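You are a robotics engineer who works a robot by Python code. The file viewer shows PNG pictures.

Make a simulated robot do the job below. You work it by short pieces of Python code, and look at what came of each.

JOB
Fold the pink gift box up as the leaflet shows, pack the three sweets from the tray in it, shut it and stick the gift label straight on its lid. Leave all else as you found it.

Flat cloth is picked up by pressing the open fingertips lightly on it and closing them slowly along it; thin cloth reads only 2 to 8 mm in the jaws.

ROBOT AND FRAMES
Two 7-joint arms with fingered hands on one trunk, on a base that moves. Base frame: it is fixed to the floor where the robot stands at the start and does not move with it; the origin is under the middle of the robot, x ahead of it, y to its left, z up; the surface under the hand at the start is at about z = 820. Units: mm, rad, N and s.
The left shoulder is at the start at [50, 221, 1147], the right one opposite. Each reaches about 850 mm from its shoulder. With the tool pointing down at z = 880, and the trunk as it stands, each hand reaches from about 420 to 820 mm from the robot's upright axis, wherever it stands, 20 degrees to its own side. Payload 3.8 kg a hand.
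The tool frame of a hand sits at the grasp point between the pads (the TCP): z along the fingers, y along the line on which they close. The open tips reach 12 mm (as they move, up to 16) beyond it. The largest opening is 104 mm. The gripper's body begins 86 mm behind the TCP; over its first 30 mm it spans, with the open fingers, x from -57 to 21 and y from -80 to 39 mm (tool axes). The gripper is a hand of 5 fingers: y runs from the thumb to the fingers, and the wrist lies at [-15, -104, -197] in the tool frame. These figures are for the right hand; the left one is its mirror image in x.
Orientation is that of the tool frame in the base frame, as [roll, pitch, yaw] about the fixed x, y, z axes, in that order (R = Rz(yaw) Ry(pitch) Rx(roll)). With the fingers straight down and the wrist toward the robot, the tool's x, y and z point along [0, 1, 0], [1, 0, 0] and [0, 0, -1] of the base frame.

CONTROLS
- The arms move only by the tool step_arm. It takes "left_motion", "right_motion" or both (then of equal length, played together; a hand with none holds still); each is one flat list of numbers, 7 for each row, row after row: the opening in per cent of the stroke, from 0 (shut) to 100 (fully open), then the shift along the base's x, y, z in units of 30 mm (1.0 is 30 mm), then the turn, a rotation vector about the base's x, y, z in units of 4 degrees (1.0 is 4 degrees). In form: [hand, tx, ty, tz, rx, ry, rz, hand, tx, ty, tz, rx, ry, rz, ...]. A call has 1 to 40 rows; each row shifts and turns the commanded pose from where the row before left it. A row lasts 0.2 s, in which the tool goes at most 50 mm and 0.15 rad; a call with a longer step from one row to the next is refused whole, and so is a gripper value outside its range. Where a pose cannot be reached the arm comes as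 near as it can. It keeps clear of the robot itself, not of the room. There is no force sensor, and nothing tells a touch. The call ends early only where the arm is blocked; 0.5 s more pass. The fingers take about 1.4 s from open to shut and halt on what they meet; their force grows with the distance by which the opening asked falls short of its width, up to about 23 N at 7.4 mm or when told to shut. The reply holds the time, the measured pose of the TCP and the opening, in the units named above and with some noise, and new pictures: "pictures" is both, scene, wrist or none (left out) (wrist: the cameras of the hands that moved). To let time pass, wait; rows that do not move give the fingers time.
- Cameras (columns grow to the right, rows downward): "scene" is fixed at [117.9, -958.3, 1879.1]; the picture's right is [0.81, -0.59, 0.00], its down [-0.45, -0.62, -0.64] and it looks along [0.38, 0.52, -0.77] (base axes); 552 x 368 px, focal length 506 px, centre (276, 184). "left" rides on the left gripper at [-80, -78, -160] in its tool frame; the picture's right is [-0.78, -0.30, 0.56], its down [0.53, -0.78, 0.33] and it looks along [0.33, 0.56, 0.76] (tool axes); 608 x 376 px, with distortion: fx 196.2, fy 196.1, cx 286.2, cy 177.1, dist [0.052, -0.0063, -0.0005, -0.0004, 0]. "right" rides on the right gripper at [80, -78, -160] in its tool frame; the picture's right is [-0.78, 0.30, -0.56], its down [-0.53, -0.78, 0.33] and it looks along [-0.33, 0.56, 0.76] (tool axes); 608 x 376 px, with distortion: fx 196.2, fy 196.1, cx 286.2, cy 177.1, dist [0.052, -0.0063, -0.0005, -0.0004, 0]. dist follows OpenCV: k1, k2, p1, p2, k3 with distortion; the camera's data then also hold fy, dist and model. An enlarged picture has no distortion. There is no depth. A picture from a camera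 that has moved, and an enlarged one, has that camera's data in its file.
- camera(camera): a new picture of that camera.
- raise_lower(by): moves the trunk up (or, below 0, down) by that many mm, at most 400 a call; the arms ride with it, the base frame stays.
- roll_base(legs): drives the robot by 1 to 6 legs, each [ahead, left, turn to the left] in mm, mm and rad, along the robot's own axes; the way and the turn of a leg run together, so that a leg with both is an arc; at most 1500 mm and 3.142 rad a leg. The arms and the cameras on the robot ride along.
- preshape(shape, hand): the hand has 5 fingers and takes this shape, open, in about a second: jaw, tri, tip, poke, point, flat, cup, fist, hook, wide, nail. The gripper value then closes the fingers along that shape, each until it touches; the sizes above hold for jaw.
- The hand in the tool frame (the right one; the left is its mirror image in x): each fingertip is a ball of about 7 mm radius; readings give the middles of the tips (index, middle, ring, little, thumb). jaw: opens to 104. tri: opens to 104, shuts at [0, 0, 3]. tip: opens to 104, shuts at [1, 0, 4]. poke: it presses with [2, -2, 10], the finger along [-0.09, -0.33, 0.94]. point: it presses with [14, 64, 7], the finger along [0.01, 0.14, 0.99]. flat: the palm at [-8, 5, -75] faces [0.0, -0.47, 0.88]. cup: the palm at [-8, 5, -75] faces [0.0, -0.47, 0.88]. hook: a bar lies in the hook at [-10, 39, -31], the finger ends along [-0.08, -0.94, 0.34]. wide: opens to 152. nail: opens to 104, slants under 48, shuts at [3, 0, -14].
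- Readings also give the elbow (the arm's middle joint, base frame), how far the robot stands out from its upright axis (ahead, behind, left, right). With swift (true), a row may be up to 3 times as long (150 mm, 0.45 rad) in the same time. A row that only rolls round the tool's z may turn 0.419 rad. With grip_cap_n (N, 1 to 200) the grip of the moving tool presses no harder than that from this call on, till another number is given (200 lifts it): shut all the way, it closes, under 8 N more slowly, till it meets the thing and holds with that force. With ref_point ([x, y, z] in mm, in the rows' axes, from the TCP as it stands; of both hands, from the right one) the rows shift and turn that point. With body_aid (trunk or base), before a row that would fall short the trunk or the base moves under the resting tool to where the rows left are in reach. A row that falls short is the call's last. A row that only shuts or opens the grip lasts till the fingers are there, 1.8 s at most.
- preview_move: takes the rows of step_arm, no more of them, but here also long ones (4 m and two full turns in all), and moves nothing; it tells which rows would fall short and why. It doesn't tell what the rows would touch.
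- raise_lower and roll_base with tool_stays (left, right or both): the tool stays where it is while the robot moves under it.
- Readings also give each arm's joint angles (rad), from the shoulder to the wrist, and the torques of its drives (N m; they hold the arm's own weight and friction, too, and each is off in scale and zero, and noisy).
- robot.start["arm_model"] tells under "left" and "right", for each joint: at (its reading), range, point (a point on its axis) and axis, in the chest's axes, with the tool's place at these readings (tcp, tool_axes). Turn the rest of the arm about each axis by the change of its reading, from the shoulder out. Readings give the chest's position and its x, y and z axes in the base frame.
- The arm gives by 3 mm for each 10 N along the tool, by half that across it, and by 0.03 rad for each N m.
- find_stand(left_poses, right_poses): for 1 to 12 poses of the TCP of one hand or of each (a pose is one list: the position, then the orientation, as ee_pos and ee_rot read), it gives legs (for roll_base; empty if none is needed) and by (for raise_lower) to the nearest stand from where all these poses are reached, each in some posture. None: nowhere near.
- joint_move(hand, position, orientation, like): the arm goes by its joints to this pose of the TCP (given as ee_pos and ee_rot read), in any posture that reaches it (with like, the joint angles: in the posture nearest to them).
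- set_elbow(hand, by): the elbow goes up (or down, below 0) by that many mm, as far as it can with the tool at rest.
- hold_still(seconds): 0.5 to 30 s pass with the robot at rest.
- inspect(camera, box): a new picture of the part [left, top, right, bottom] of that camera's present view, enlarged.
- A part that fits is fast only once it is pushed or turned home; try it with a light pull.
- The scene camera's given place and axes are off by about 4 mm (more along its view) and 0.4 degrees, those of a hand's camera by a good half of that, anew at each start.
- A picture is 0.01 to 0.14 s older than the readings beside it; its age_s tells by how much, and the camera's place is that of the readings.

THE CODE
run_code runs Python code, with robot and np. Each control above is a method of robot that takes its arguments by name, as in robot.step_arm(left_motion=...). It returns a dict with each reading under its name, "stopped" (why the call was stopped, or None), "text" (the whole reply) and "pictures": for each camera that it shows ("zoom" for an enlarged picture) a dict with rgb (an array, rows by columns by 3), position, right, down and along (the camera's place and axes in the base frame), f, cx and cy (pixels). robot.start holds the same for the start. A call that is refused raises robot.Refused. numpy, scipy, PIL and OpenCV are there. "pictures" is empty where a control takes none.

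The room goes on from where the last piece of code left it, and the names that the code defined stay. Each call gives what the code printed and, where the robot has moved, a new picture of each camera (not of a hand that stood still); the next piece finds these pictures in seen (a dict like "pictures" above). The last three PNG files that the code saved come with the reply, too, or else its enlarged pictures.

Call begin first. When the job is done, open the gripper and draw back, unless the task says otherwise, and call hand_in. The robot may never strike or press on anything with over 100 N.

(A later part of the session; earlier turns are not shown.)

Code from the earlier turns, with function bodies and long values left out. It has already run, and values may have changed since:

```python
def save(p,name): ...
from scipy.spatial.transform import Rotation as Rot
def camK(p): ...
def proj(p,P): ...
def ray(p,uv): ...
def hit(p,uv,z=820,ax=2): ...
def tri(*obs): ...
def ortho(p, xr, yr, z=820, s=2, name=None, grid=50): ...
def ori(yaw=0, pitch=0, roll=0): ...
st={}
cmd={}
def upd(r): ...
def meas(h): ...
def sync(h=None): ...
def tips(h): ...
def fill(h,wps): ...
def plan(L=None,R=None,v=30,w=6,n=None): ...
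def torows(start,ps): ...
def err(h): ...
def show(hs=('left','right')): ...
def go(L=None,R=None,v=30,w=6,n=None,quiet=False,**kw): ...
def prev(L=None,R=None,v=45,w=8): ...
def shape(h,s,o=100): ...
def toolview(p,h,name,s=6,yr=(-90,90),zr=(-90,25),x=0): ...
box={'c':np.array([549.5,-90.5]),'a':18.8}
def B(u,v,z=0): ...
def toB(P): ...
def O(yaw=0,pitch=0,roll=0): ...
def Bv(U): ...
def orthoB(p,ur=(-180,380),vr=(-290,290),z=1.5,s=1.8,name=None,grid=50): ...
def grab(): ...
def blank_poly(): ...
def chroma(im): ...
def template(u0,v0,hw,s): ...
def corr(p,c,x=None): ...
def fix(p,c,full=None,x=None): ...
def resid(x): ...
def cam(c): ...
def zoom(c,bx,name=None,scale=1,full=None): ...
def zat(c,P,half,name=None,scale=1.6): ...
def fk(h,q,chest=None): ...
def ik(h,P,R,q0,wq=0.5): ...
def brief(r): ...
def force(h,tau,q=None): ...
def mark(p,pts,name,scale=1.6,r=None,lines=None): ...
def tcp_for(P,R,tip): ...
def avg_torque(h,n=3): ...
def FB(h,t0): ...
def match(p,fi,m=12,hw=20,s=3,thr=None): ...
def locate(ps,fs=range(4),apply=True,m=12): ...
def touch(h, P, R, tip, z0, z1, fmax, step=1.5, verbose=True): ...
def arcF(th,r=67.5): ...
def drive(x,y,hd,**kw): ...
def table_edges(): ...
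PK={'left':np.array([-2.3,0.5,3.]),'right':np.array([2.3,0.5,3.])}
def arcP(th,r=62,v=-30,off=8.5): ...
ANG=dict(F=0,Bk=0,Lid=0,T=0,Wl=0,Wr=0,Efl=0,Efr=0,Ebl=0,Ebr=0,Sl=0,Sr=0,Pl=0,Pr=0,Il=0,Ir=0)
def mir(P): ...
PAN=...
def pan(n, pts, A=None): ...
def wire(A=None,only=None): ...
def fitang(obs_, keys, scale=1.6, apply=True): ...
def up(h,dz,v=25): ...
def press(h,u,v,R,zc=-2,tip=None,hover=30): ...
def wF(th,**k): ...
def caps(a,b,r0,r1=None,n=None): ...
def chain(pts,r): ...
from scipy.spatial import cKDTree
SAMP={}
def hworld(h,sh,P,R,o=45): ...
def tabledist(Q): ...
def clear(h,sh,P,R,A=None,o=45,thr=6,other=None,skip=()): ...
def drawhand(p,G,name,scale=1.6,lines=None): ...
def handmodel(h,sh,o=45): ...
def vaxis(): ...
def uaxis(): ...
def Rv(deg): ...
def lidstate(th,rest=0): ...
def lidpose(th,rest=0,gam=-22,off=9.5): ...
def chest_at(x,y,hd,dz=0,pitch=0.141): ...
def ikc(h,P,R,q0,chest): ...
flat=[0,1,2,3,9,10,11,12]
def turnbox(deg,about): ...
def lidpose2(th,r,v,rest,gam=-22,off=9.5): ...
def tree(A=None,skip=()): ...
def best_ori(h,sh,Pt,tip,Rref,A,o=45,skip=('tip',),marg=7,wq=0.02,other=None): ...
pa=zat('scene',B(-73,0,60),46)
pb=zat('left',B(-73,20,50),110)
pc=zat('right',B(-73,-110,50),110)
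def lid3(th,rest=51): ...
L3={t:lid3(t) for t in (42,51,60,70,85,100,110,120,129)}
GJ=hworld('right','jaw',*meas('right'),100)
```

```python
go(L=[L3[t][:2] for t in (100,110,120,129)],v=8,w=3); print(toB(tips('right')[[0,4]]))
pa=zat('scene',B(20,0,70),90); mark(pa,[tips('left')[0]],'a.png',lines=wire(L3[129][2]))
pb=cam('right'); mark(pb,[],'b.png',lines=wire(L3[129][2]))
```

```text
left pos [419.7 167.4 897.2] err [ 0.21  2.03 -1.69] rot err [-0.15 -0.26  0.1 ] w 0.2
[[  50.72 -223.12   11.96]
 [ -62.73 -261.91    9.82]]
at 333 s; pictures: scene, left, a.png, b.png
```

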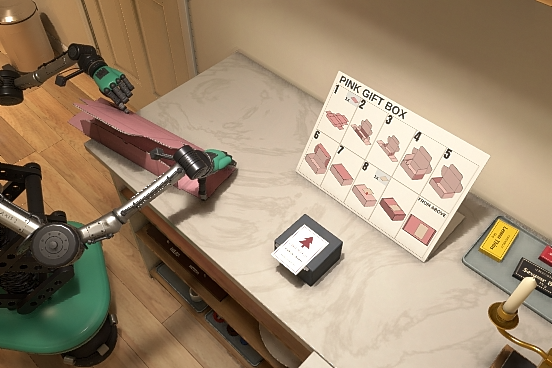

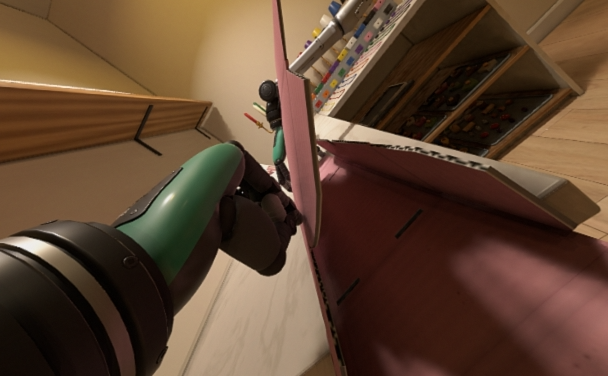

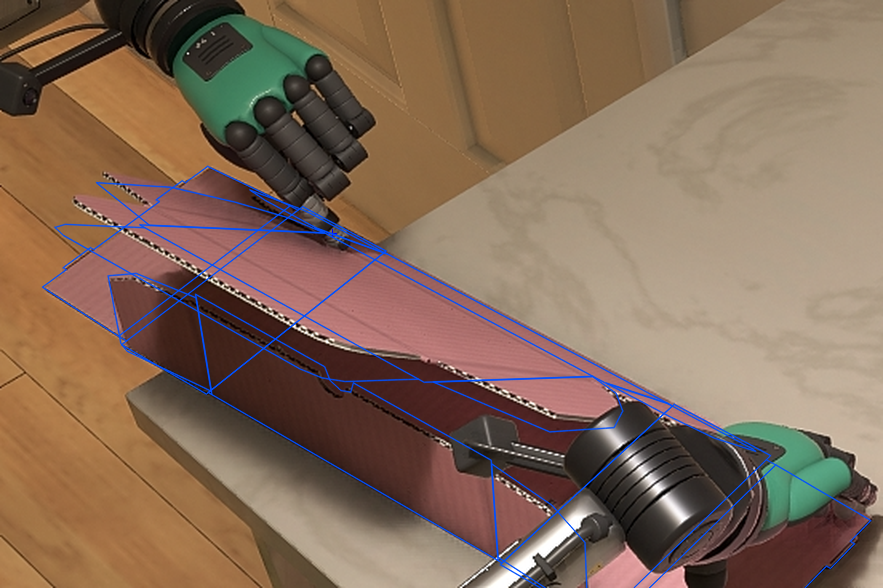

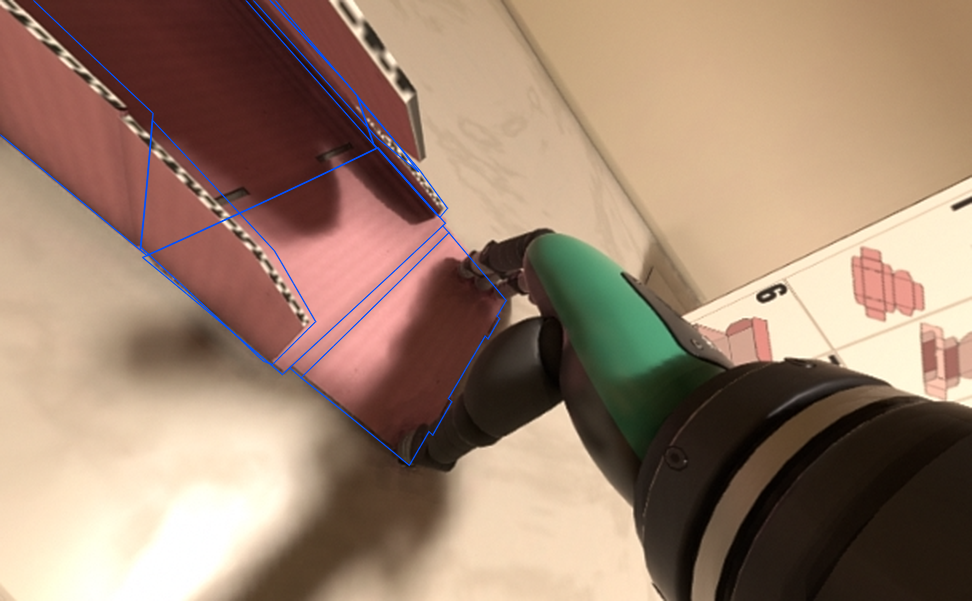

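```python
ANG.update(F=96,Efl=-3,Efr=0)
back=[]
for th in (120,110,100,90,80,72):
    P,R,A=lidpose2(th,92,75,90,gam=-32,off=7.5); back.append((P,R))
go(L=back,v=8,w=3)
pa=zat('scene',B(60,0,110),100); mark(pa,[tips('left')[0]],'a.png',lines=wire({'Bk':90}))
pb=cam('right'); mark(pb,[],'b.png',lines=wire({'Bk':90}))
```

```text
left pos [507.  197.5 906. ] err [-0.33  1.35 -2.28] rot err [-0.17 -0.21 -0.  ] w 0.2
at 340 s; pictures: scene, left, a.png, b.png
```

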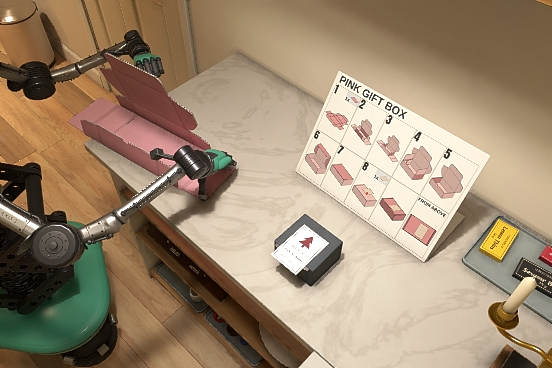

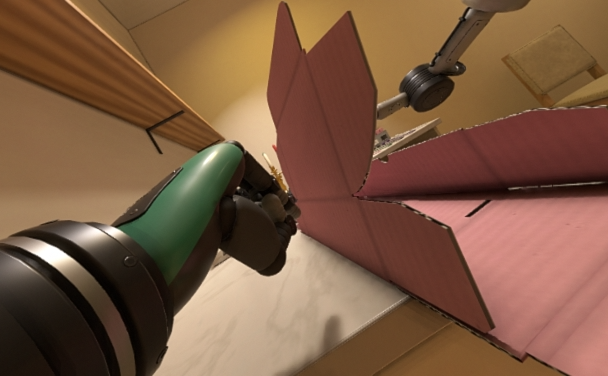

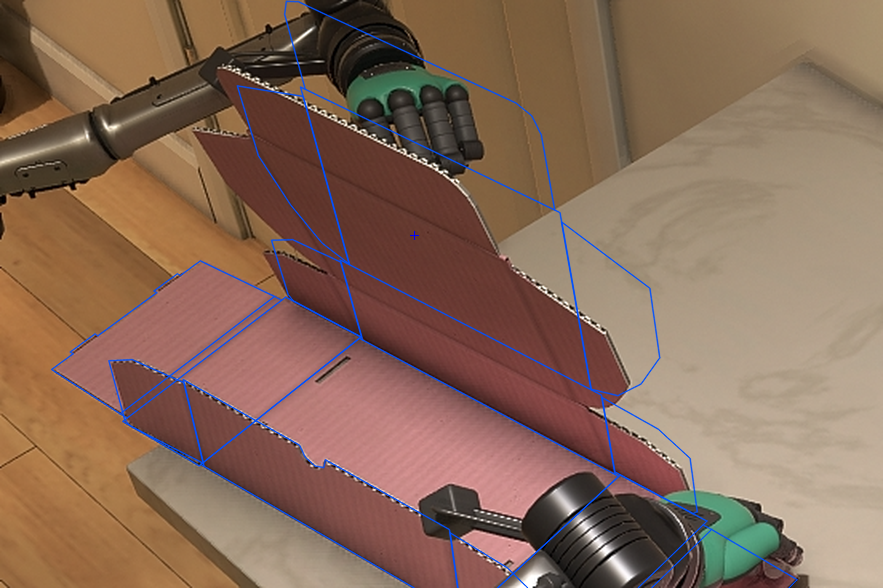

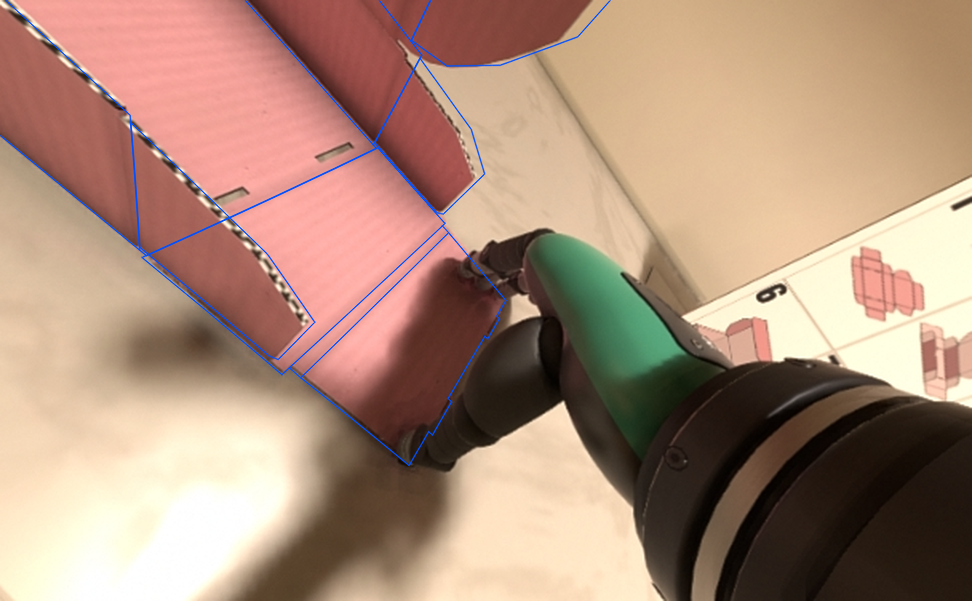

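```python
ANG['Bk']=98
fitang([(pa,'Bk',(145.5,-113.5),(591,406)),(pa,'Lid',(288,-105),(507,257)),(pa,'Wl',(262,169),(194,130)),(pa,'Ebl',(129,183),(264,253)),(pb,'Bk',(145.5,-113.5),(401,42))],['Bk','Lid','Wl','Ebl'])
print(ANG)
```

```text
{'Bk': 98.8, 'Lid': 4.6, 'Wl': 3.9, 'Ebl': 1.7} res [-1. -0.  3.  2. -5. -4. -4. -4.  8. 17.]
{'F': 96, 'Bk': np.float64(98.77762244833416), 'Lid': np.float64(4.603263217861943), 'T': 0, 'Wl': np.float64(3.8948338460717435), 'Wr': 0, 'Efl': -3, 'Efr': 0, 'Ebl': np.float64(1.673716834748061), 'Ebr': 0, 'Sl': 0, 'Sr': 0, 'Pl': 0, 'Pr': 0, 'Il': 0, 'Ir': 0}
at 340 s; pictures: none, as the robot has not moved
```

```python
ANG.update(Bk=99,Lid=4,Wl=3,Ebl=1)
ZOFF={'left':3.5,'right':1.5}   # readings lie this much over the camera frame
def checkpath(h,sh,wps,A=None,o=45,other=None,skip=(),thr=4,start=True):
    W=([tuple(cmd[h][:2])] if start else [])+[tuple(w[:2]) for w in wps]; worst={}
    for i,(a,b) in enumerate(zip(W[:-1],W[1:])):
        rv=(b[1]*a[1].inv()).as_rotvec(); n=int(max(2,np.linalg.norm(b[0]-a[0])/12,np.linalg.norm(rv)/0.08))
        for t in np.linspace(0,1,n+1)[1:]:
            for s_ in clear(h,sh,a[0]+(b[0]-a[0])*t-[0,0,ZOFF[h]],Rot.from_rotvec(rv*t)*a[1],A,o,thr,other,skip):
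                k,d=s_.rsplit(' ',1); worst[(i,k)]=min(worst.get((i,k),99),float(d))
    print('path',h,worst or 'clear')
def cpose(h,n,pt,A,Rref,sh='poke',o=45,tip=None,skip=('tip',),other=None,opt=True,wq=0.02):
    tip=PK[h] if tip is None else tip
    Pt=Bv(pan(n,pt,A))
    R=best_ori(h,sh,Pt,tip,Rref,A,o,skip,other=other,wq=wq)[0] if opt else Rref
    return tcp_for(Pt+[0,0,ZOFF[h]],R,tip),R
Rb=O(-55,40,0)
def bk_in(th): 
    A={'Bk':th,'Lid':4}; return cpose('left','Bk',(73.5+62,85,8.5),A,Rb),A
w0,A0=bk_in(99); w0=(w0[0]-uaxis()*12,w0[1])
way=[(cmd['left'][0]+vaxis()*130+[0,0,30],cmd['left'][1]),(B(15,225,130),O(-75,40)),(w0[0]-uaxis()*20+[0,0,45],w0[1]),w0]
checkpath('left','poke',way)
for th in (99,85,70,60,50):
    w_,A=bk_in(th); print(th,toB(w_[0]),clear('left','poke',w_[0]-[0,0,3.5],w_[1],A))
prev(L=way+[bk_in(t)[0] for t in(85,60)]);
```

```text
path left {(2, 'curl:Wl'): -8.0, (2, 'palm:Wl'): -15.0, (3, 'palm:Wl'): -13.0, (3, 'curl:Wl'): -9.0}
99 [56.65 88.56 64.95] ['palm:Wl -11', 'index:Wl 1', 'tip:Bk 1', 'curl:Wl -8']
85 [69.26 87.71 69.42] ['tip:Bk 1']
70 [85.95 88.08 67.78] ['tip:Bk 1']
60 [96.93 88.07 64.7 ] ['tip:Bk 1']
50 [107.12  88.15  59.58] ['tip:Bk 1']
left hand would fall short: row 9, 10 (row 9: joint 4 at its end (1 is at the shoulder); short by 7.0 mm and 0.052 rad; another posture of the arm reaches the last pose; with body_aid the robot looks for a place from which the rows are in reach)
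left fingertips at the last pose, as now bent (base frame): [[491.0, 200.0, 879.0], [460.0, 222.0, 913.0], [460.0, 239.0, 920.0], [460.0, 251.0, 926.0], [458.0, 207.0, 907.0]]
at 342 s; pictures: scene
```

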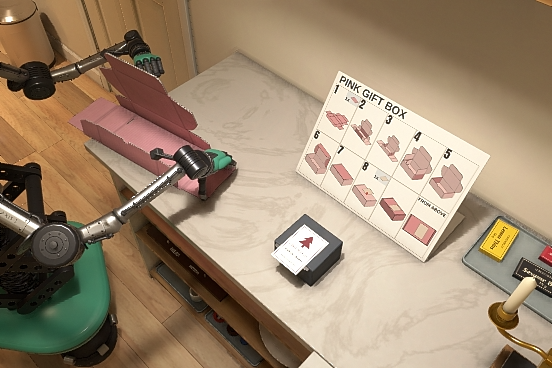

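```python
def chestnow(): return np.array(st['chest position']),np.array(st['chest axes']).T
def reach(h,P,R,q0=None):
    q,e,pts=ikc(h,P,R,np.array(st[h+'_joint angles']) if q0 is None else q0,chestnow()); return q.round(2),round(e,1)
for Rb in (O(-85,30,35),O(-75,35,30),O(-70,50,30),O(-65,45,20),O(-80,45,45)):
    w_=cpose('left','Bk',(73.5+62,85,8.5),{'Bk':99},Rb,opt=False)
    print(clear('left','poke',w_[0]-[0,0,3.5],w_[1]),reach('left',*w_),reach('left',w_[0]-uaxis()*25+vaxis()*20,w_[1]))
```

```text
['palm:Wl -13', 'tip:Bk 1', 'curl:Wl -8'] (array([ 0.12,  0.12, -0.19,  2.39,  0.51, -1.09, -0.94]), np.float64(0.0)) (array([ 0.02,  0.02, -0.16,  2.46,  0.52, -1.14, -1.06]), np.float64(9.5))
['palm:Wl -15', 'tip:Bk 1', 'curl:Wl -8'] (array([ 0.03, -0.04, -0.19,  2.42,  0.38, -1.03, -0.93]), np.float64(0.0)) (array([-0.07, -0.11, -0.17,  2.46,  0.43, -1.03, -1.04]), np.float64(14.7))
['palm:Wl -11', 'tip:Bk 1', 'curl:Lid -8'] (array([-0.11, -0.11, -0.1 ,  2.37,  0.78, -0.78, -1.31]), np.float64(0.0)) (array([-0.24, -0.11, -0.11,  2.46,  0.81, -0.77, -1.36]), np.float64(0.3))
['palm:Wl -17', 'index:Lid 6', 'tip:Bk 1', 'curl:Wl -7'] (array([-0.12, -0.27, -0.13,  2.41,  0.5 , -0.87, -1.07]), np.float64(0.0)) (array([-0.22, -0.17, -0.16,  2.46,  0.55, -0.78, -1.04]), np.float64(10.9))
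['palm:Wl 3', 'tip:Bk 1', 'curl:Wl -8'] (array([-0.05,  0.08, -0.12,  2.36,  0.82, -0.81, -1.44]), np.float64(0.0)) (array([-0.17,  0.07, -0.11,  2.46,  0.83, -0.8 , -1.48]), np.float64(0.0))
at 342 s; pictures: none, as the robot has not moved
```

```python
way=[(cmd['left'][0]+vaxis()*140+[0,0,30],cmd['left'][1]),(B(90,270,170),O(-80,20))]
checkpath('left','poke',way); go(L=way,quiet=True)
up('right',20,v=5); up('right',100)
go(R=[(B(-40,-240,150),O(15))],quiet=True)
r=upd(robot.raise_lower(by=50)); upd(robot.hold_still(seconds=0.5)); sync()
print(toB(cmd['left'][0]),toB(cmd['right'][0]),toB([st['robot x, y, heading'][0],st['robot x, y, heading'][1],0]))
S=B(-520,90); print(S)
```

```text
path left clear
[ 93.06 268.05 216.7 ] [ -39.64 -238.25  199.  ] [-387.4  311.2 -818. ]
[-92.89  -3.95 818.  ]
at 354 s; pictures: scene, right, left
```

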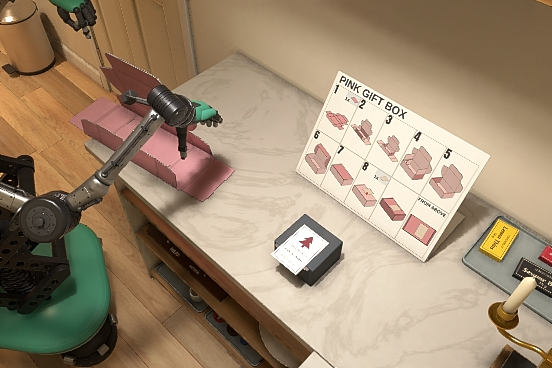

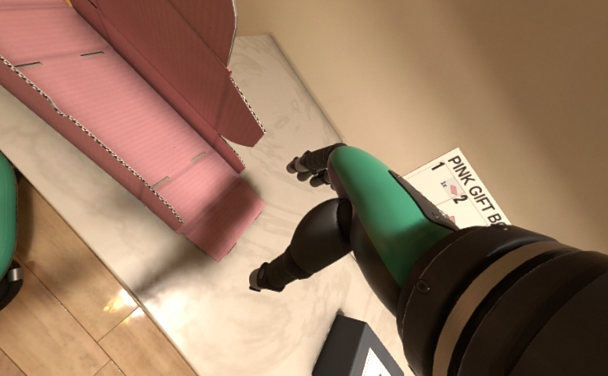

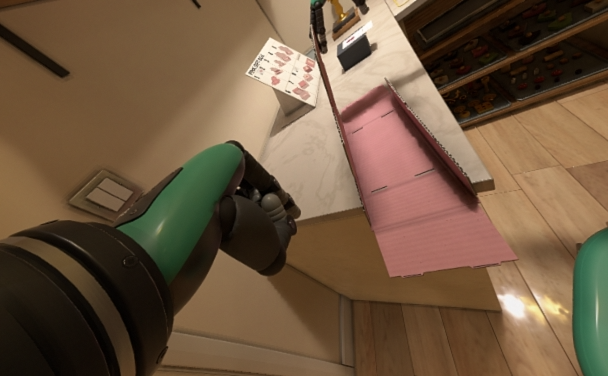

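```python
go(L=[(B(0,290,170),O(-70,10))],R=[(B(-50,-240,170),O(15))],quiet=True)
drive(-100,10,13,tool_stays='both'); show()
locate([cam('left'),cam('right'),cam('scene')],flat,m=10)
print(st['left_joint angles'],st['right_joint angles'])
```

```text
STOPPED None
clock: 357.0
left hand out of reach, approached as far as the arm can: row 2 (row 2: joint 4 at its end (1 is at the shoulder); short by 7.0 mm and 0.017 rad)
left joints allow a turn about the tool's z of: [3.491, 0.0]
right joints allow a turn about the tool's z of: [3.142, -1.047]
left pos [ 381.7  366.4 1013.7] err [52.42  6.8  25.7 ] rot err [-4.18 -3.22 -5.49] w 0.2
right pos [ 465.8 -155.2 1003.1] err [ 4.97  1.04 15.1 ] rot err [ 0.05 -0.08 -0.02] w 93.2
Traceback (most recent call last):
  File "code70", line 2, in <module>
    go(L=[(B(0,290,170),O(-70,10))],R=[(B(-50,-240,170),O(15))],quiet=True)
    ~~^^^^^^^^^^^^^^^^^^^^^^^^^^^^^^^^^^^^^^^^^^^^^^^^^^^^^^^^^^^^^^^^^^^^^
  File "code7", line 67, in go
    raise RuntimeError('stopped')
RuntimeError: stopped
at 357 s; pictures: scene, right, left
```

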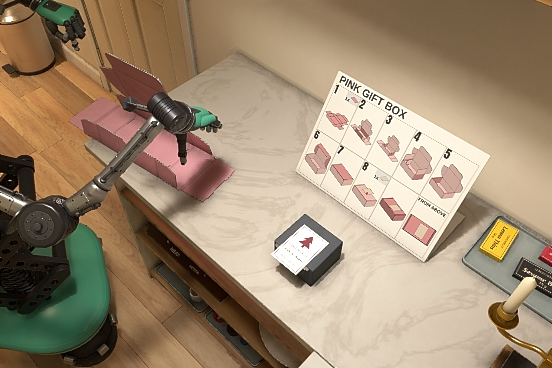

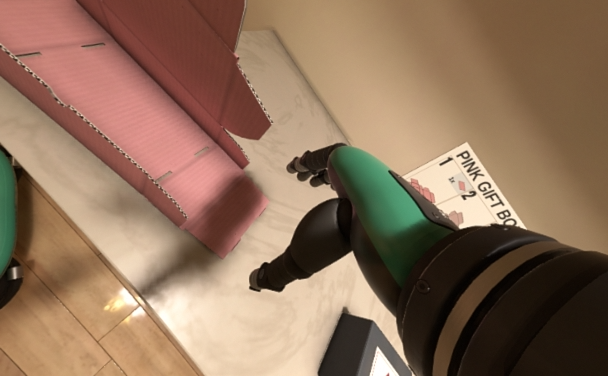

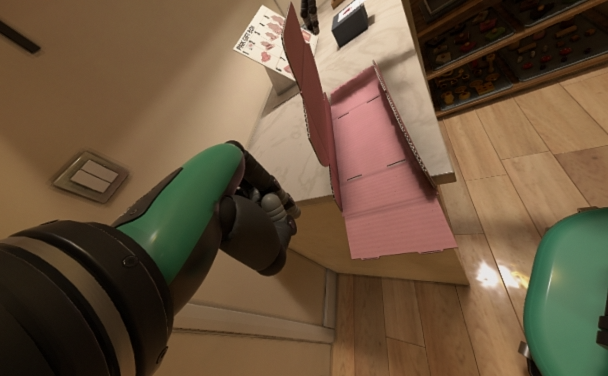

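```python
drive(-100,10,13,tool_stays='both'); show()
sync()
go(L=[(B(0,290,170),O(-70,10))],R=[(B(-50,-240,170),O(15))])
locate([cam('left'),cam('right'),cam('scene')],flat,m=10)
print(st['left_joint angles'],st['right_joint angles'])
```

```text
['clock: 368.7', 'trunk travel left (down, up): [-222.0, 234.0]', 'robot x, y, heading: [-101.5, 11.0, 0.217]', 'chest position: [-89.6, 13.6, 1148.4]']
left pos [ 384.7  363.8 1012.3] err [ 3.  -2.6 -1.4] rot err [-0.27  0.09 -0.46] w 0.2
right pos [ 464.7 -158.7 1004.4] err [-1.1 -3.5  1.3] rot err [-0.34 -0.01 -0.17] w 93.2
left pos [324.7 361.2 991. ] err [-4.58  1.6   3.  ] rot err [ 0.06 -0.25 -0.22] w 0.2
right pos [ 461.5 -153.   986. ] err [ 0.67  3.24 -2.  ] rot err [-0.29 -0.09 -0.19] w 93.2
0 [0.5 0.4] 0.85; 1 [8.5 1.5] 0.68; 9 [3.1 0.7] 0.99; 11 [ 4.5 -1. ] 0.97; 12 [-5.5 -0.2] 0.93; 0 [1.2 0.7] 0.93; 2 [-1.5  0.4] 0.95; 3 [1.9 1.4] 0.69; 10 [-3.7  2.4] 0.99; 12 [-4.   0.9] 0.98; 9 [3.2 1.3] 0.97; 10 [-4.3  1.6] 0.97; 11 [ 3.9 -0.5] 0.96; 12 [-3.6 -0.3] 0.97; 
shift [-0.09  0.77] turn -0.82 res 7.0
{'c': array([426.68,  87.27]), 'a': np.float64(18.87778097889102)}
[0.674, 1.005, -0.182, 1.855, 1.672, -1.407, -0.62] [0.712, 0.967, -0.215, 1.984, 1.126, -1.501, 0.136]
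at 372 s; pictures: scene, right, left
```

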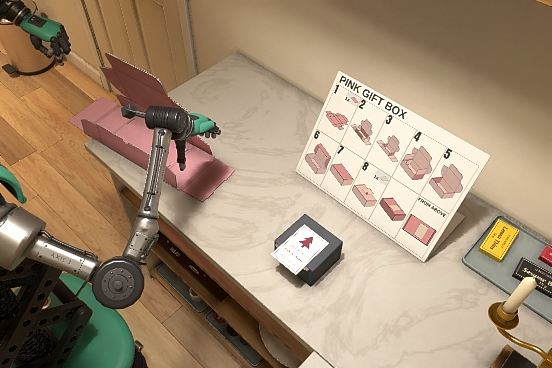

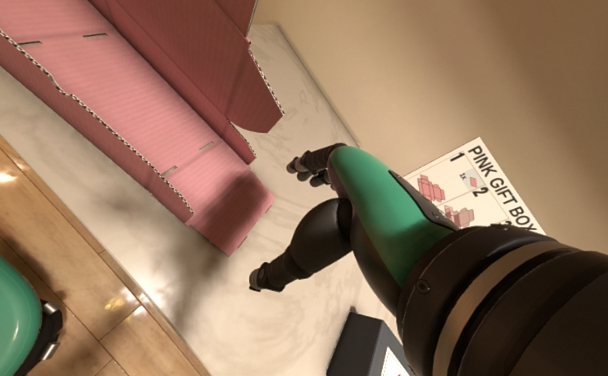

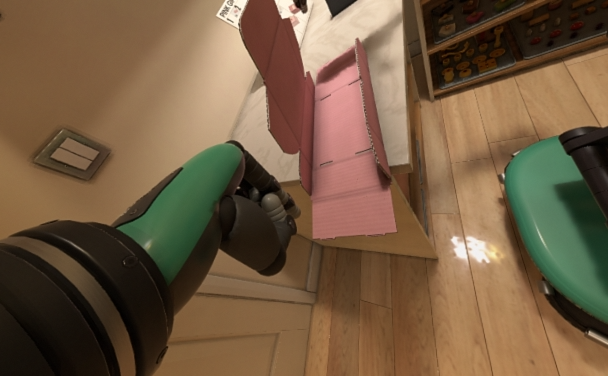

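```python
def resync(h):
    P=[];Q=[]
    for i in range(3):
        upd(robot.hold_still(seconds=0.5)); P.append(meas(h)[0]); Q.append(meas(h)[1].as_quat())
    cmd[h][0]=np.mean(P,0); cmd[h][1]=Rot.from_quat(Q).mean()
def grid_ori(h,sh,cases,tip,yaws,pitches,rolls,o=45,skip=('tip',),top=5,other=None,cap=10):
    G=handmodel(h,sh,o); S=np.vstack([v for k,v in G.items() if k not in skip])
    sc=np.clip(np.linalg.norm(S[:,:3]-tip,axis=1)/50,0.35,2)
    Ts=[(Pt,tree(A)) for Pt,A in cases]; res=[]
    OT=np.vstack(list(other.values())) if other else None
    for y in yaws:
        for p in pitches:
            for r in rolls:
                R=O(y,p,r); D=R.apply(S[:,:3]-tip); m=99
                for Pt,T in Ts:
                    Q=Pt+D; d=np.minimum(T.query(Q)[0]-0.75,tabledist(Q))-S[:,3]
                    if OT is not None: d=np.minimum(d,cKDTree(OT[:,:3]).query(Q)[0]-S[:,3]-25)
                    m=min(m,(d/sc).min())
                res.append((round(float(min(m,cap)),1),y,p,r))
    res.sort(key=lambda a:(-a[0],abs(a[3])+abs(a[2])*.3)); return res[:top]
go(R=[(B(0,-228,40),O(15))],quiet=True); resync('right')
go(R=[(B(0,-228,18),O(15)),(B(0,-228,0),O(15))],v=6); print(toB(tips('right')[[0,4]]))
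for n,pt in(('Bk',(135,95,8.5)),('Lid',(185,95,8.5)),('Wl',(215,130,8.5))):
    cases=[(Bv(pan(n,pt,{'Bk':t})),{'Bk':t}) for t in(99,65)]
    print(n,grid_ori('left','poke',cases,PK['left'],range(-90,-19,10),range(20,81,10),range(0,51,10)))
```

```text
right pos [ 501.8 -130.2  832. ] err [ 1.35 -1.73 14.  ] rot err [ 0.62 -1.55 -0.34] w 92.3
[[  56.63 -209.26   13.06]
 [ -57.04 -244.98   11.59]]
Bk [(2.6, -40, 50, 50), (0.9, -30, 50, 40), (0.8, -20, 50, 40), (0.6, -40, 40, 50), (0.5, -60, 50, 50)]
Lid [(3.4, -50, 70, 50), (0.9, -20, 60, 20), (0.4, -30, 50, 40), (0.3, -20, 60, 30), (0.1, -20, 50, 40)]
Wl [(9.0, -40, 70, 50), (8.0, -40, 80, 50), (8.0, -30, 80, 50), (6.8, -40, 80, 40), (6.2, -40, 50, 50)]
at 379 s; pictures: scene, right
```

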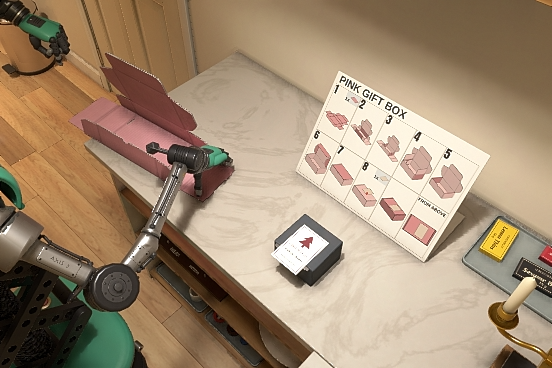

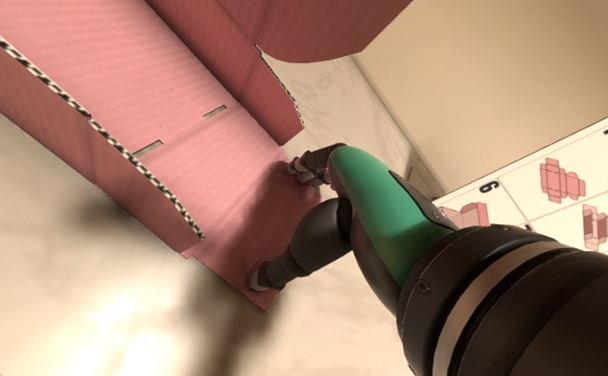

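```python
def until(h,sh,P0,R,d,A,o=45,only=None,maxd=150):
    T=cKDTree(np.vstack([Bv(pan(n,SAMP[n],A)) for n in (only or PAN)])); G=handmodel(h,sh,o)
    S=np.vstack(list(G.values())); nm=np.concatenate([[k]*len(v) for k,v in G.items()]); D=R.apply(S[:,:3])
    for s_ in np.arange(0,maxd,1.):
        Q=P0+d*s_-[0,0,ZOFF[h]]+D; c=T.query(Q)[0]-0.75-S[:,3]
        if c.min()<=0: return P0+d*s_,nm[c.argmin()],toB(Q[c.argmin()]).round()
    return None
Rk=O(-25,38); Pk=B(-5,60,80)
for th,l in((99,4),(85,-2),(70,-8),(66,-9),(55,-12)):
    res=until('left','poke',Pk,Rk,uaxis(),{'Bk':th,'Lid':l}); print(th,toB(res[0]),res[1:])
way=[(B(-40,160,130),O(-45,25)),(B(-15,60,115),Rk),(Pk,Rk)]
checkpath('left','poke',way,other=hworld('right','jaw',*meas('right'),100))
prev(L=way+[(B(100,60,80),Rk)]);
```

```text
99 [30. 60. 80.] (np.str_('curl'), array([ 42.,  84., 123.]))
85 [65. 60. 80.] (np.str_('curl'), array([ 77.,  84., 123.]))
70 [92. 60. 80.] (np.str_('tip'), array([93., 57., 74.]))
66 [98. 60. 80.] (np.str_('tip'), array([99., 57., 74.]))
55 [118.  60.  80.] (np.str_('tip'), array([119.,  57.,  74.]))
path left clear
every row is in reach
left fingertips at the last pose, as now bent (base frame): [[500.0, 174.0, 899.0], [467.0, 189.0, 935.0], [461.0, 206.0, 940.0], [457.0, 218.0, 944.0], [470.0, 174.0, 931.0]]
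at 381 s; pictures: scene
```

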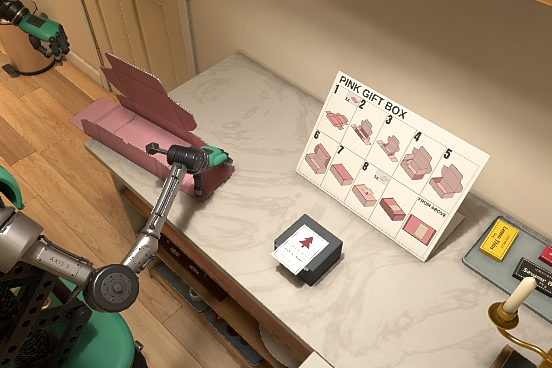

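```python
go(L=way,quiet=True); resync('left')
go(L=[(B(50,60,78),Rk),(B(97,60,70),Rk)],v=10)
pa=zat('scene',B(60,0,110),100); mark(pa,[tips('left')[0]],'a.png',lines=wire({'Bk':64,'Lid':-2}))
go(L=[(B(50,60,78),Rk),(B(5,60,85),Rk)],v=10,quiet=True)
pb=zat('scene',B(60,0,110),100); mark(pb,[tips('left')[0]],'b.png',lines=wire({'Bk':90,'Lid':3}))
```

```text
left pos [500.8 175.2 886.6] err [ 1.75 -0.22 -1.4 ] rot err [ 0.16 -0.1   0.  ] w 0.2
at 395 s; pictures: scene, left, a.png, b.png
```

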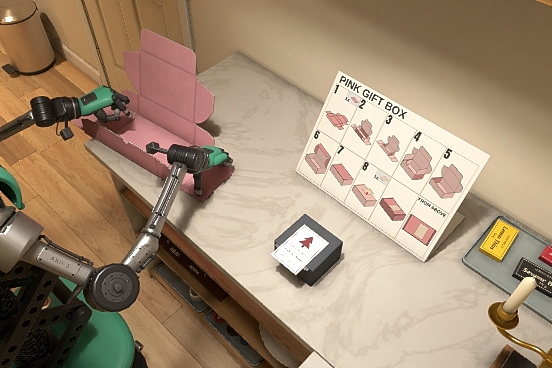

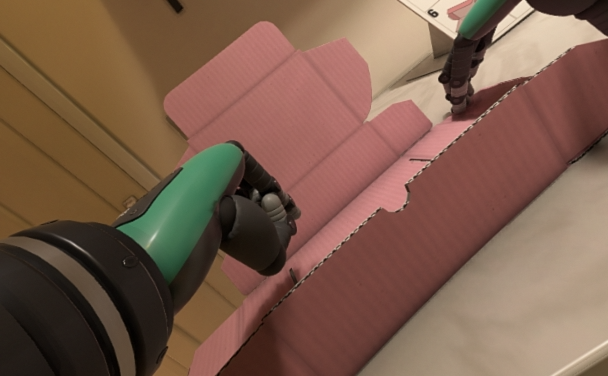

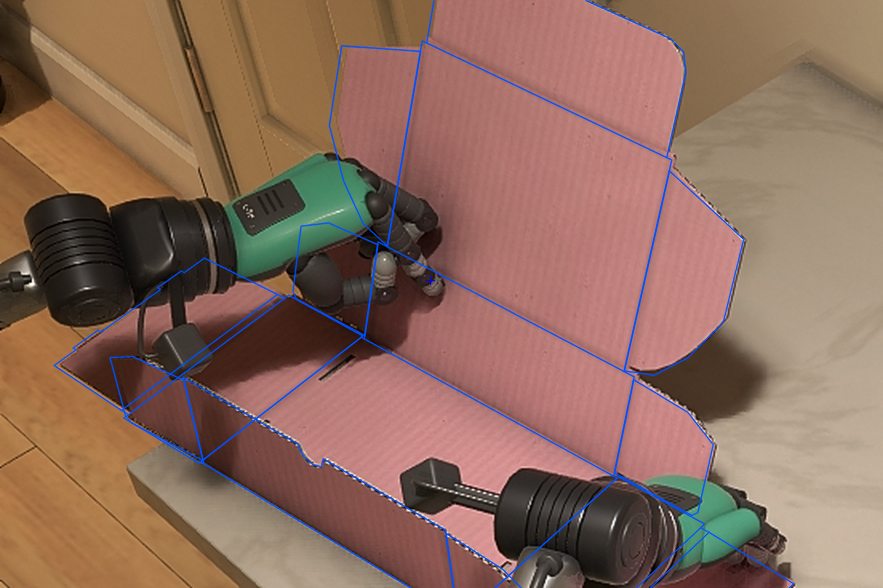

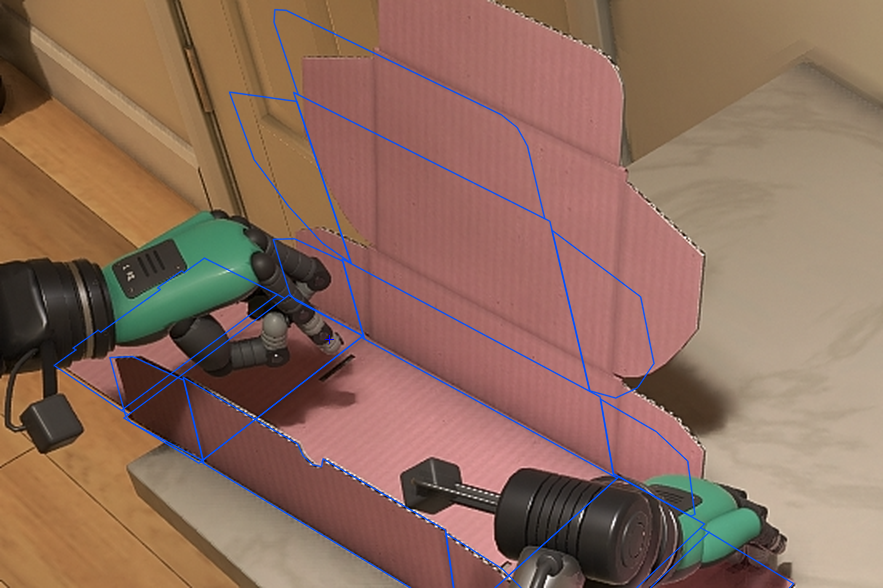

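```python
ANG['Bk']=73
fitang([(pb,'Bk',(145.5,-113.5),(624,381)),(pb,'Lid',(288,-105),(628,168)),(pb,'Wl',(262,169),(304,59))],['Bk','Lid','Wl'])
upd(robot.hold_still(seconds=10))
pb=zat('scene',B(60,0,110),100); mark(pb,[],'b.png',lines=wire())
```

```text
{'Bk': 71.6, 'Lid': 2.5, 'Wl': 2.8} res [-0. -1.  1.  3. -2. -6.]
at 408 s; pictures: scene, b.png
```

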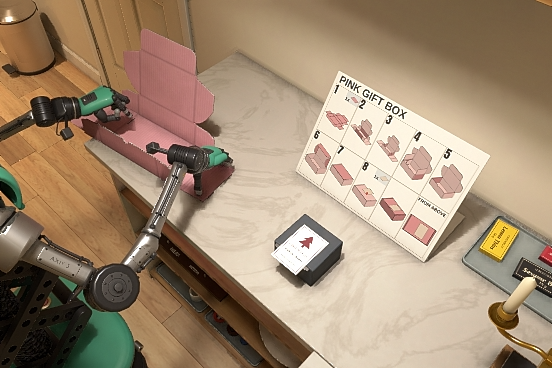

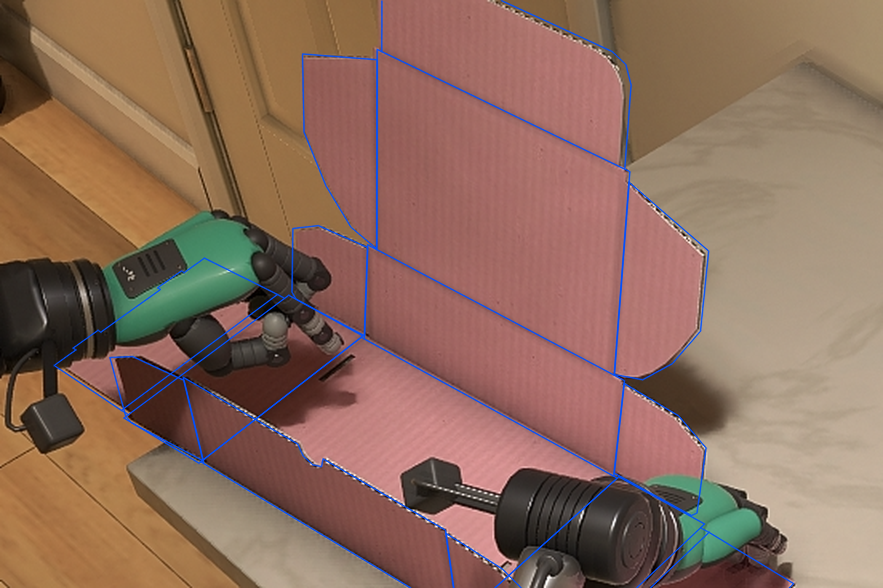

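```python
GRh=hworld('right','jaw',*meas('right'),100)
Re=O(-90,3)
wF_in=[cpose('left','F',(-73.5-54,70,d),{'F':f},Re,opt=False) for f,d in((96,22),(96,9),(85,8))]
way=[(B(-5,65,125),O(-45,25)),(wF_in[0][0]+[0,0,50],Re),wF_in[0]]
checkpath('left','poke',way,other=GRh)
def earF(a,h='left',d=8.5,r=50,z=54,f=90):
    s=1 if h=='left' else -1; n='Efl' if s>0 else 'Efr'
    A={'F':f,n:a}; return cpose(h,n,(-73.5-z,s*(113.5+r),-d),A,O(-90*s,3),opt=False),A
for a in (0,30,60,90,110,130):
    w_,A=earF(a); print(a,toB(w_[0]).round(),clear('left','poke',w_[0]-[0,0,3.5],w_[1],A,other=GRh),reach('left',*w_))
```

```text
path left clear
0 [-80. 164.  61.] ['index:Efl 2', 'tip:Efl 0'] (array([ 0.53,  0.5 , -0.28,  1.97,  1.24, -1.67, -0.76]), np.float64(0.0))
30 [-54. 162.  61.] ['index:Efl -2', 'tip:Efl -1'] (array([ 0.6 ,  0.46, -0.28,  1.86,  1.21, -1.69, -0.81]), np.float64(0.0))
60 [-32. 147.  61.] ['index:Efl -4', 'tip:Efl -3'] (array([ 0.67,  0.39, -0.31,  1.76,  1.17, -1.69, -0.83]), np.float64(0.0))
90 [-21. 123.  61.] ['index:Efl -4', 'tip:Efl -3'] (array([ 0.72,  0.33, -0.35,  1.69,  1.13, -1.67, -0.83]), np.float64(0.0))
110 [-21. 105.  61.] ['index:Efl -3', 'tip:Efl -3'] (array([ 0.73,  0.3 , -0.38,  1.68,  1.1 , -1.66, -0.81]), np.float64(0.0))
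130 [-27.  89.  61.] ['index:Efl -2', 'tip:Efl -3'] (array([ 0.74,  0.28, -0.41,  1.69,  1.08, -1.65, -0.78]), np.float64(0.0))
at 408 s; pictures: none, as the robot has not moved
```

```python
go(L=way[:2],quiet=True); go(L=way[2:],v=15,quiet=True)
go(L=wF_in[1:],v=5,quiet=True); go(L=wF_in[:1],v=8,quiet=True)
e0,_=earF(0,d=24)
way=[(wF_in[0][0]+[0,0,45],Re),(e0[0]+[0,0,45],Re),e0]
ANG['F']=86; checkpath('left','poke',way,other=GRh)
go(L=way,v=20)
pb=zat('scene',B(-30,80,40),60); mark(pb,[tips('left')[0]],'b.png',lines=wire())
```

```text
path left clear
left pos [283.7 212.9 877.5] err [ 0.22  1.11 -1.97] rot err [ 0.15 -0.31 -0.2 ] w 0.2
at 422 s; pictures: scene, left, b.png
```

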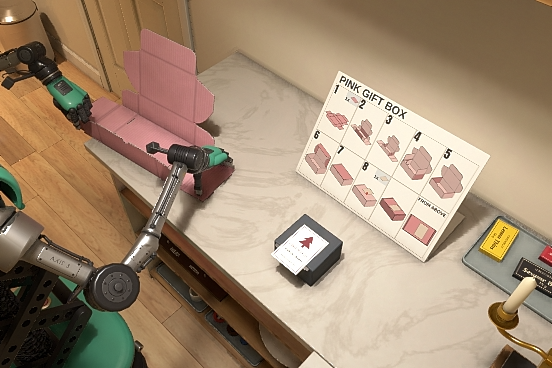

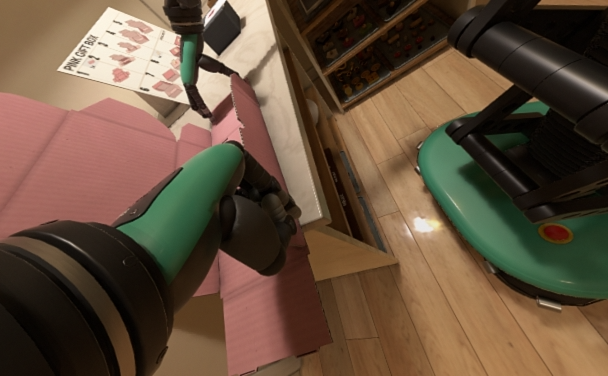

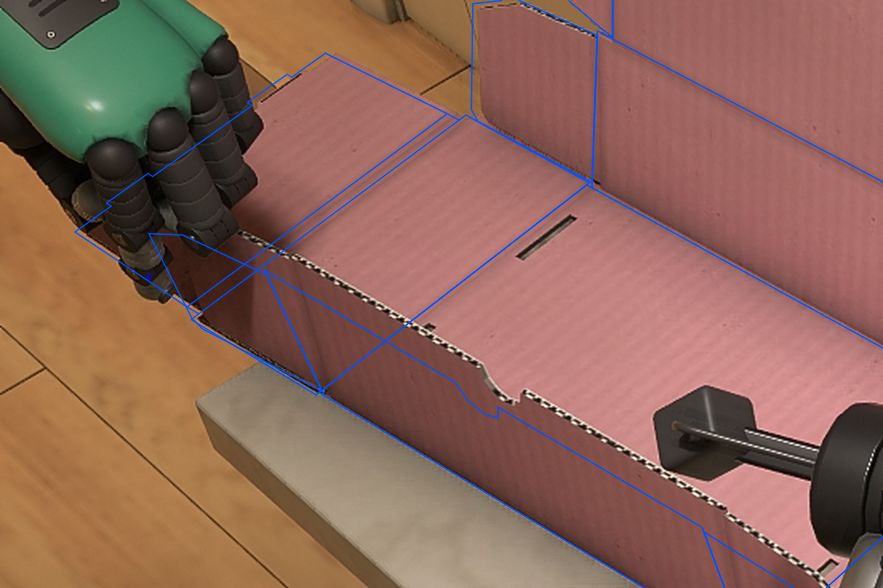

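```python
ANG['F']=96
go(L=[way[1],way[0]],v=25,quiet=True)
wF_in=[cpose('left','F',(-73.5-54,70,d),{'F':f},Re,opt=False) for f,d in((96,22),(96,9),(85,8),(75,8))]
go(L=wF_in[:1],v=15,quiet=True); go(L=wF_in[1:],v=5)
pa=zat('scene',B(-30,80,40),60); mark(pa,[tips('left')[0]],'a.png',lines=wire({'F':75}))
go(L=wF_in[:1],v=8,quiet=True)
pb=zat('scene',B(-30,80,40),60); mark(pb,[tips('left')[0]],'b.png',lines=wire({'F':88}))
```

```text
left pos [330.4 128.2 879.1] err [-0.13 -0.86 -0.6 ] rot err [ 0.17 -0.37 -0.26] w 0.2
at 432 s; pictures: scene, left, a.png, b.png
```

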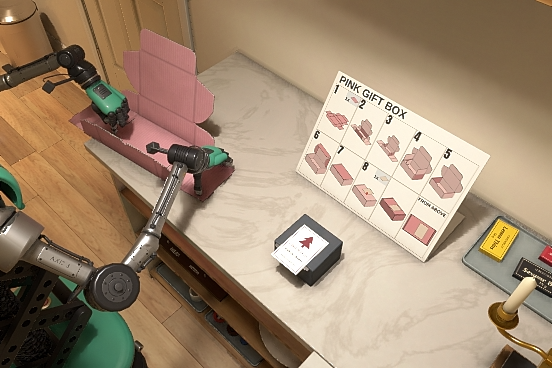

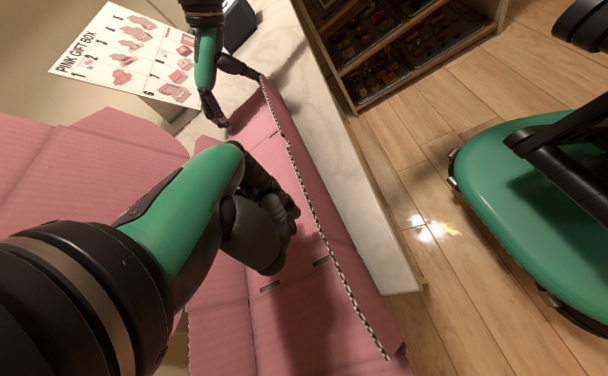

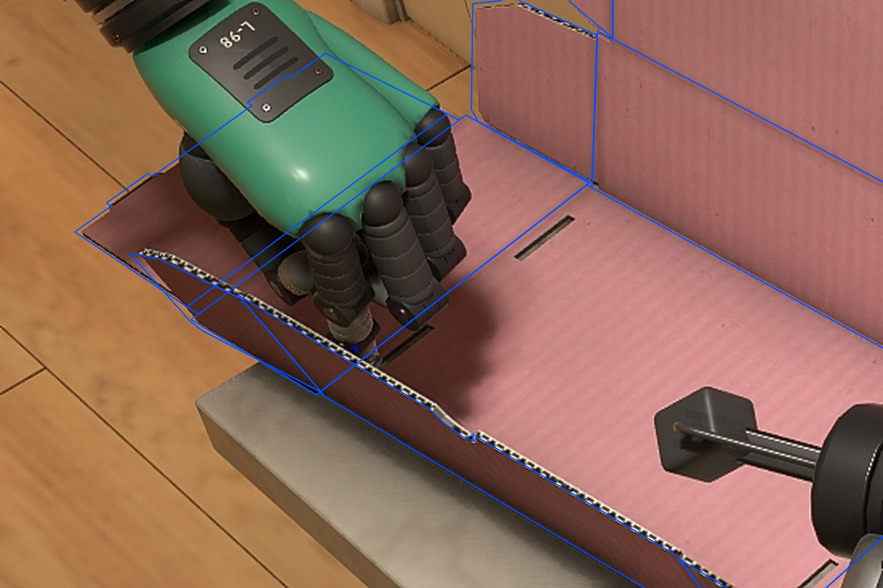

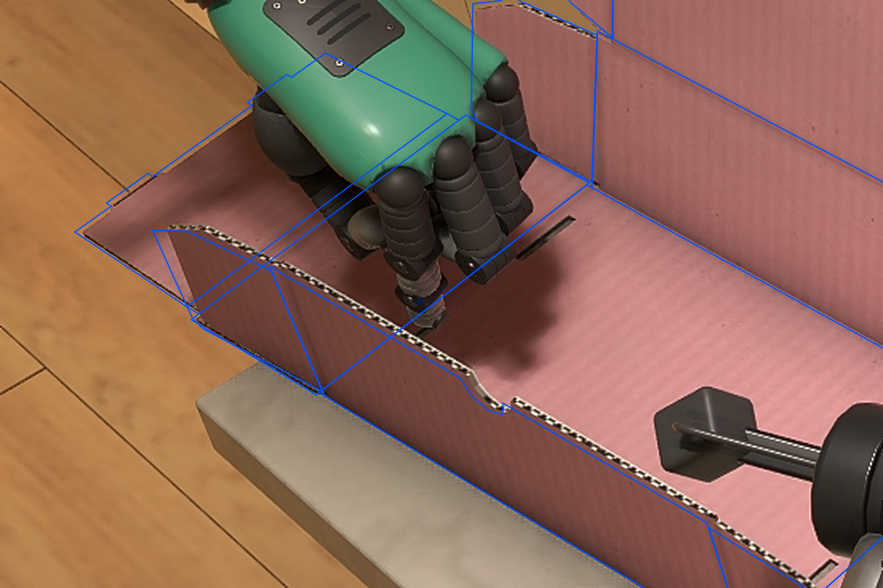

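```python
ANG.update(F=91,Efl=0)
go(L=way,v=25,quiet=True)
go(L=[earF(a,d=11)[0] for a in (0,15,30,45,60,75,90)],v=8)
pa=zat('scene',B(-30,80,40),60); mark(pa,[tips('left')[0]],'a.png',lines=wire({'Efl':90}))
go(L=[earF(a,d=11)[0] for a in (105,115,125)],v=8)
pb=zat('scene',B(-30,80,40),60); mark(pb,[tips('left')[0]],'b.png',lines=wire({'Efl':125}))
go(L=[earF(a,d=11)[0] for a in (110,95,80,65)],v=8,quiet=True); up('left',70)
pc=zat('scene',B(-30,80,40),60); mark(pc,[tips('left')[0]],'c.png',lines=wire({'Efl':90}))
```

```text
left pos [364.5 200.6 879.2] err [-1.62  1.77 -0.27] rot err [ 0.17 -0.18 -0.31] w 0.2
left pos [373.1 171.4 880.1] err [-0.36  2.47  0.63] rot err [ 0.21 -0.29 -0.31] w 0.2
at 446 s; pictures: scene, left, a.png, b.png, c.png
```

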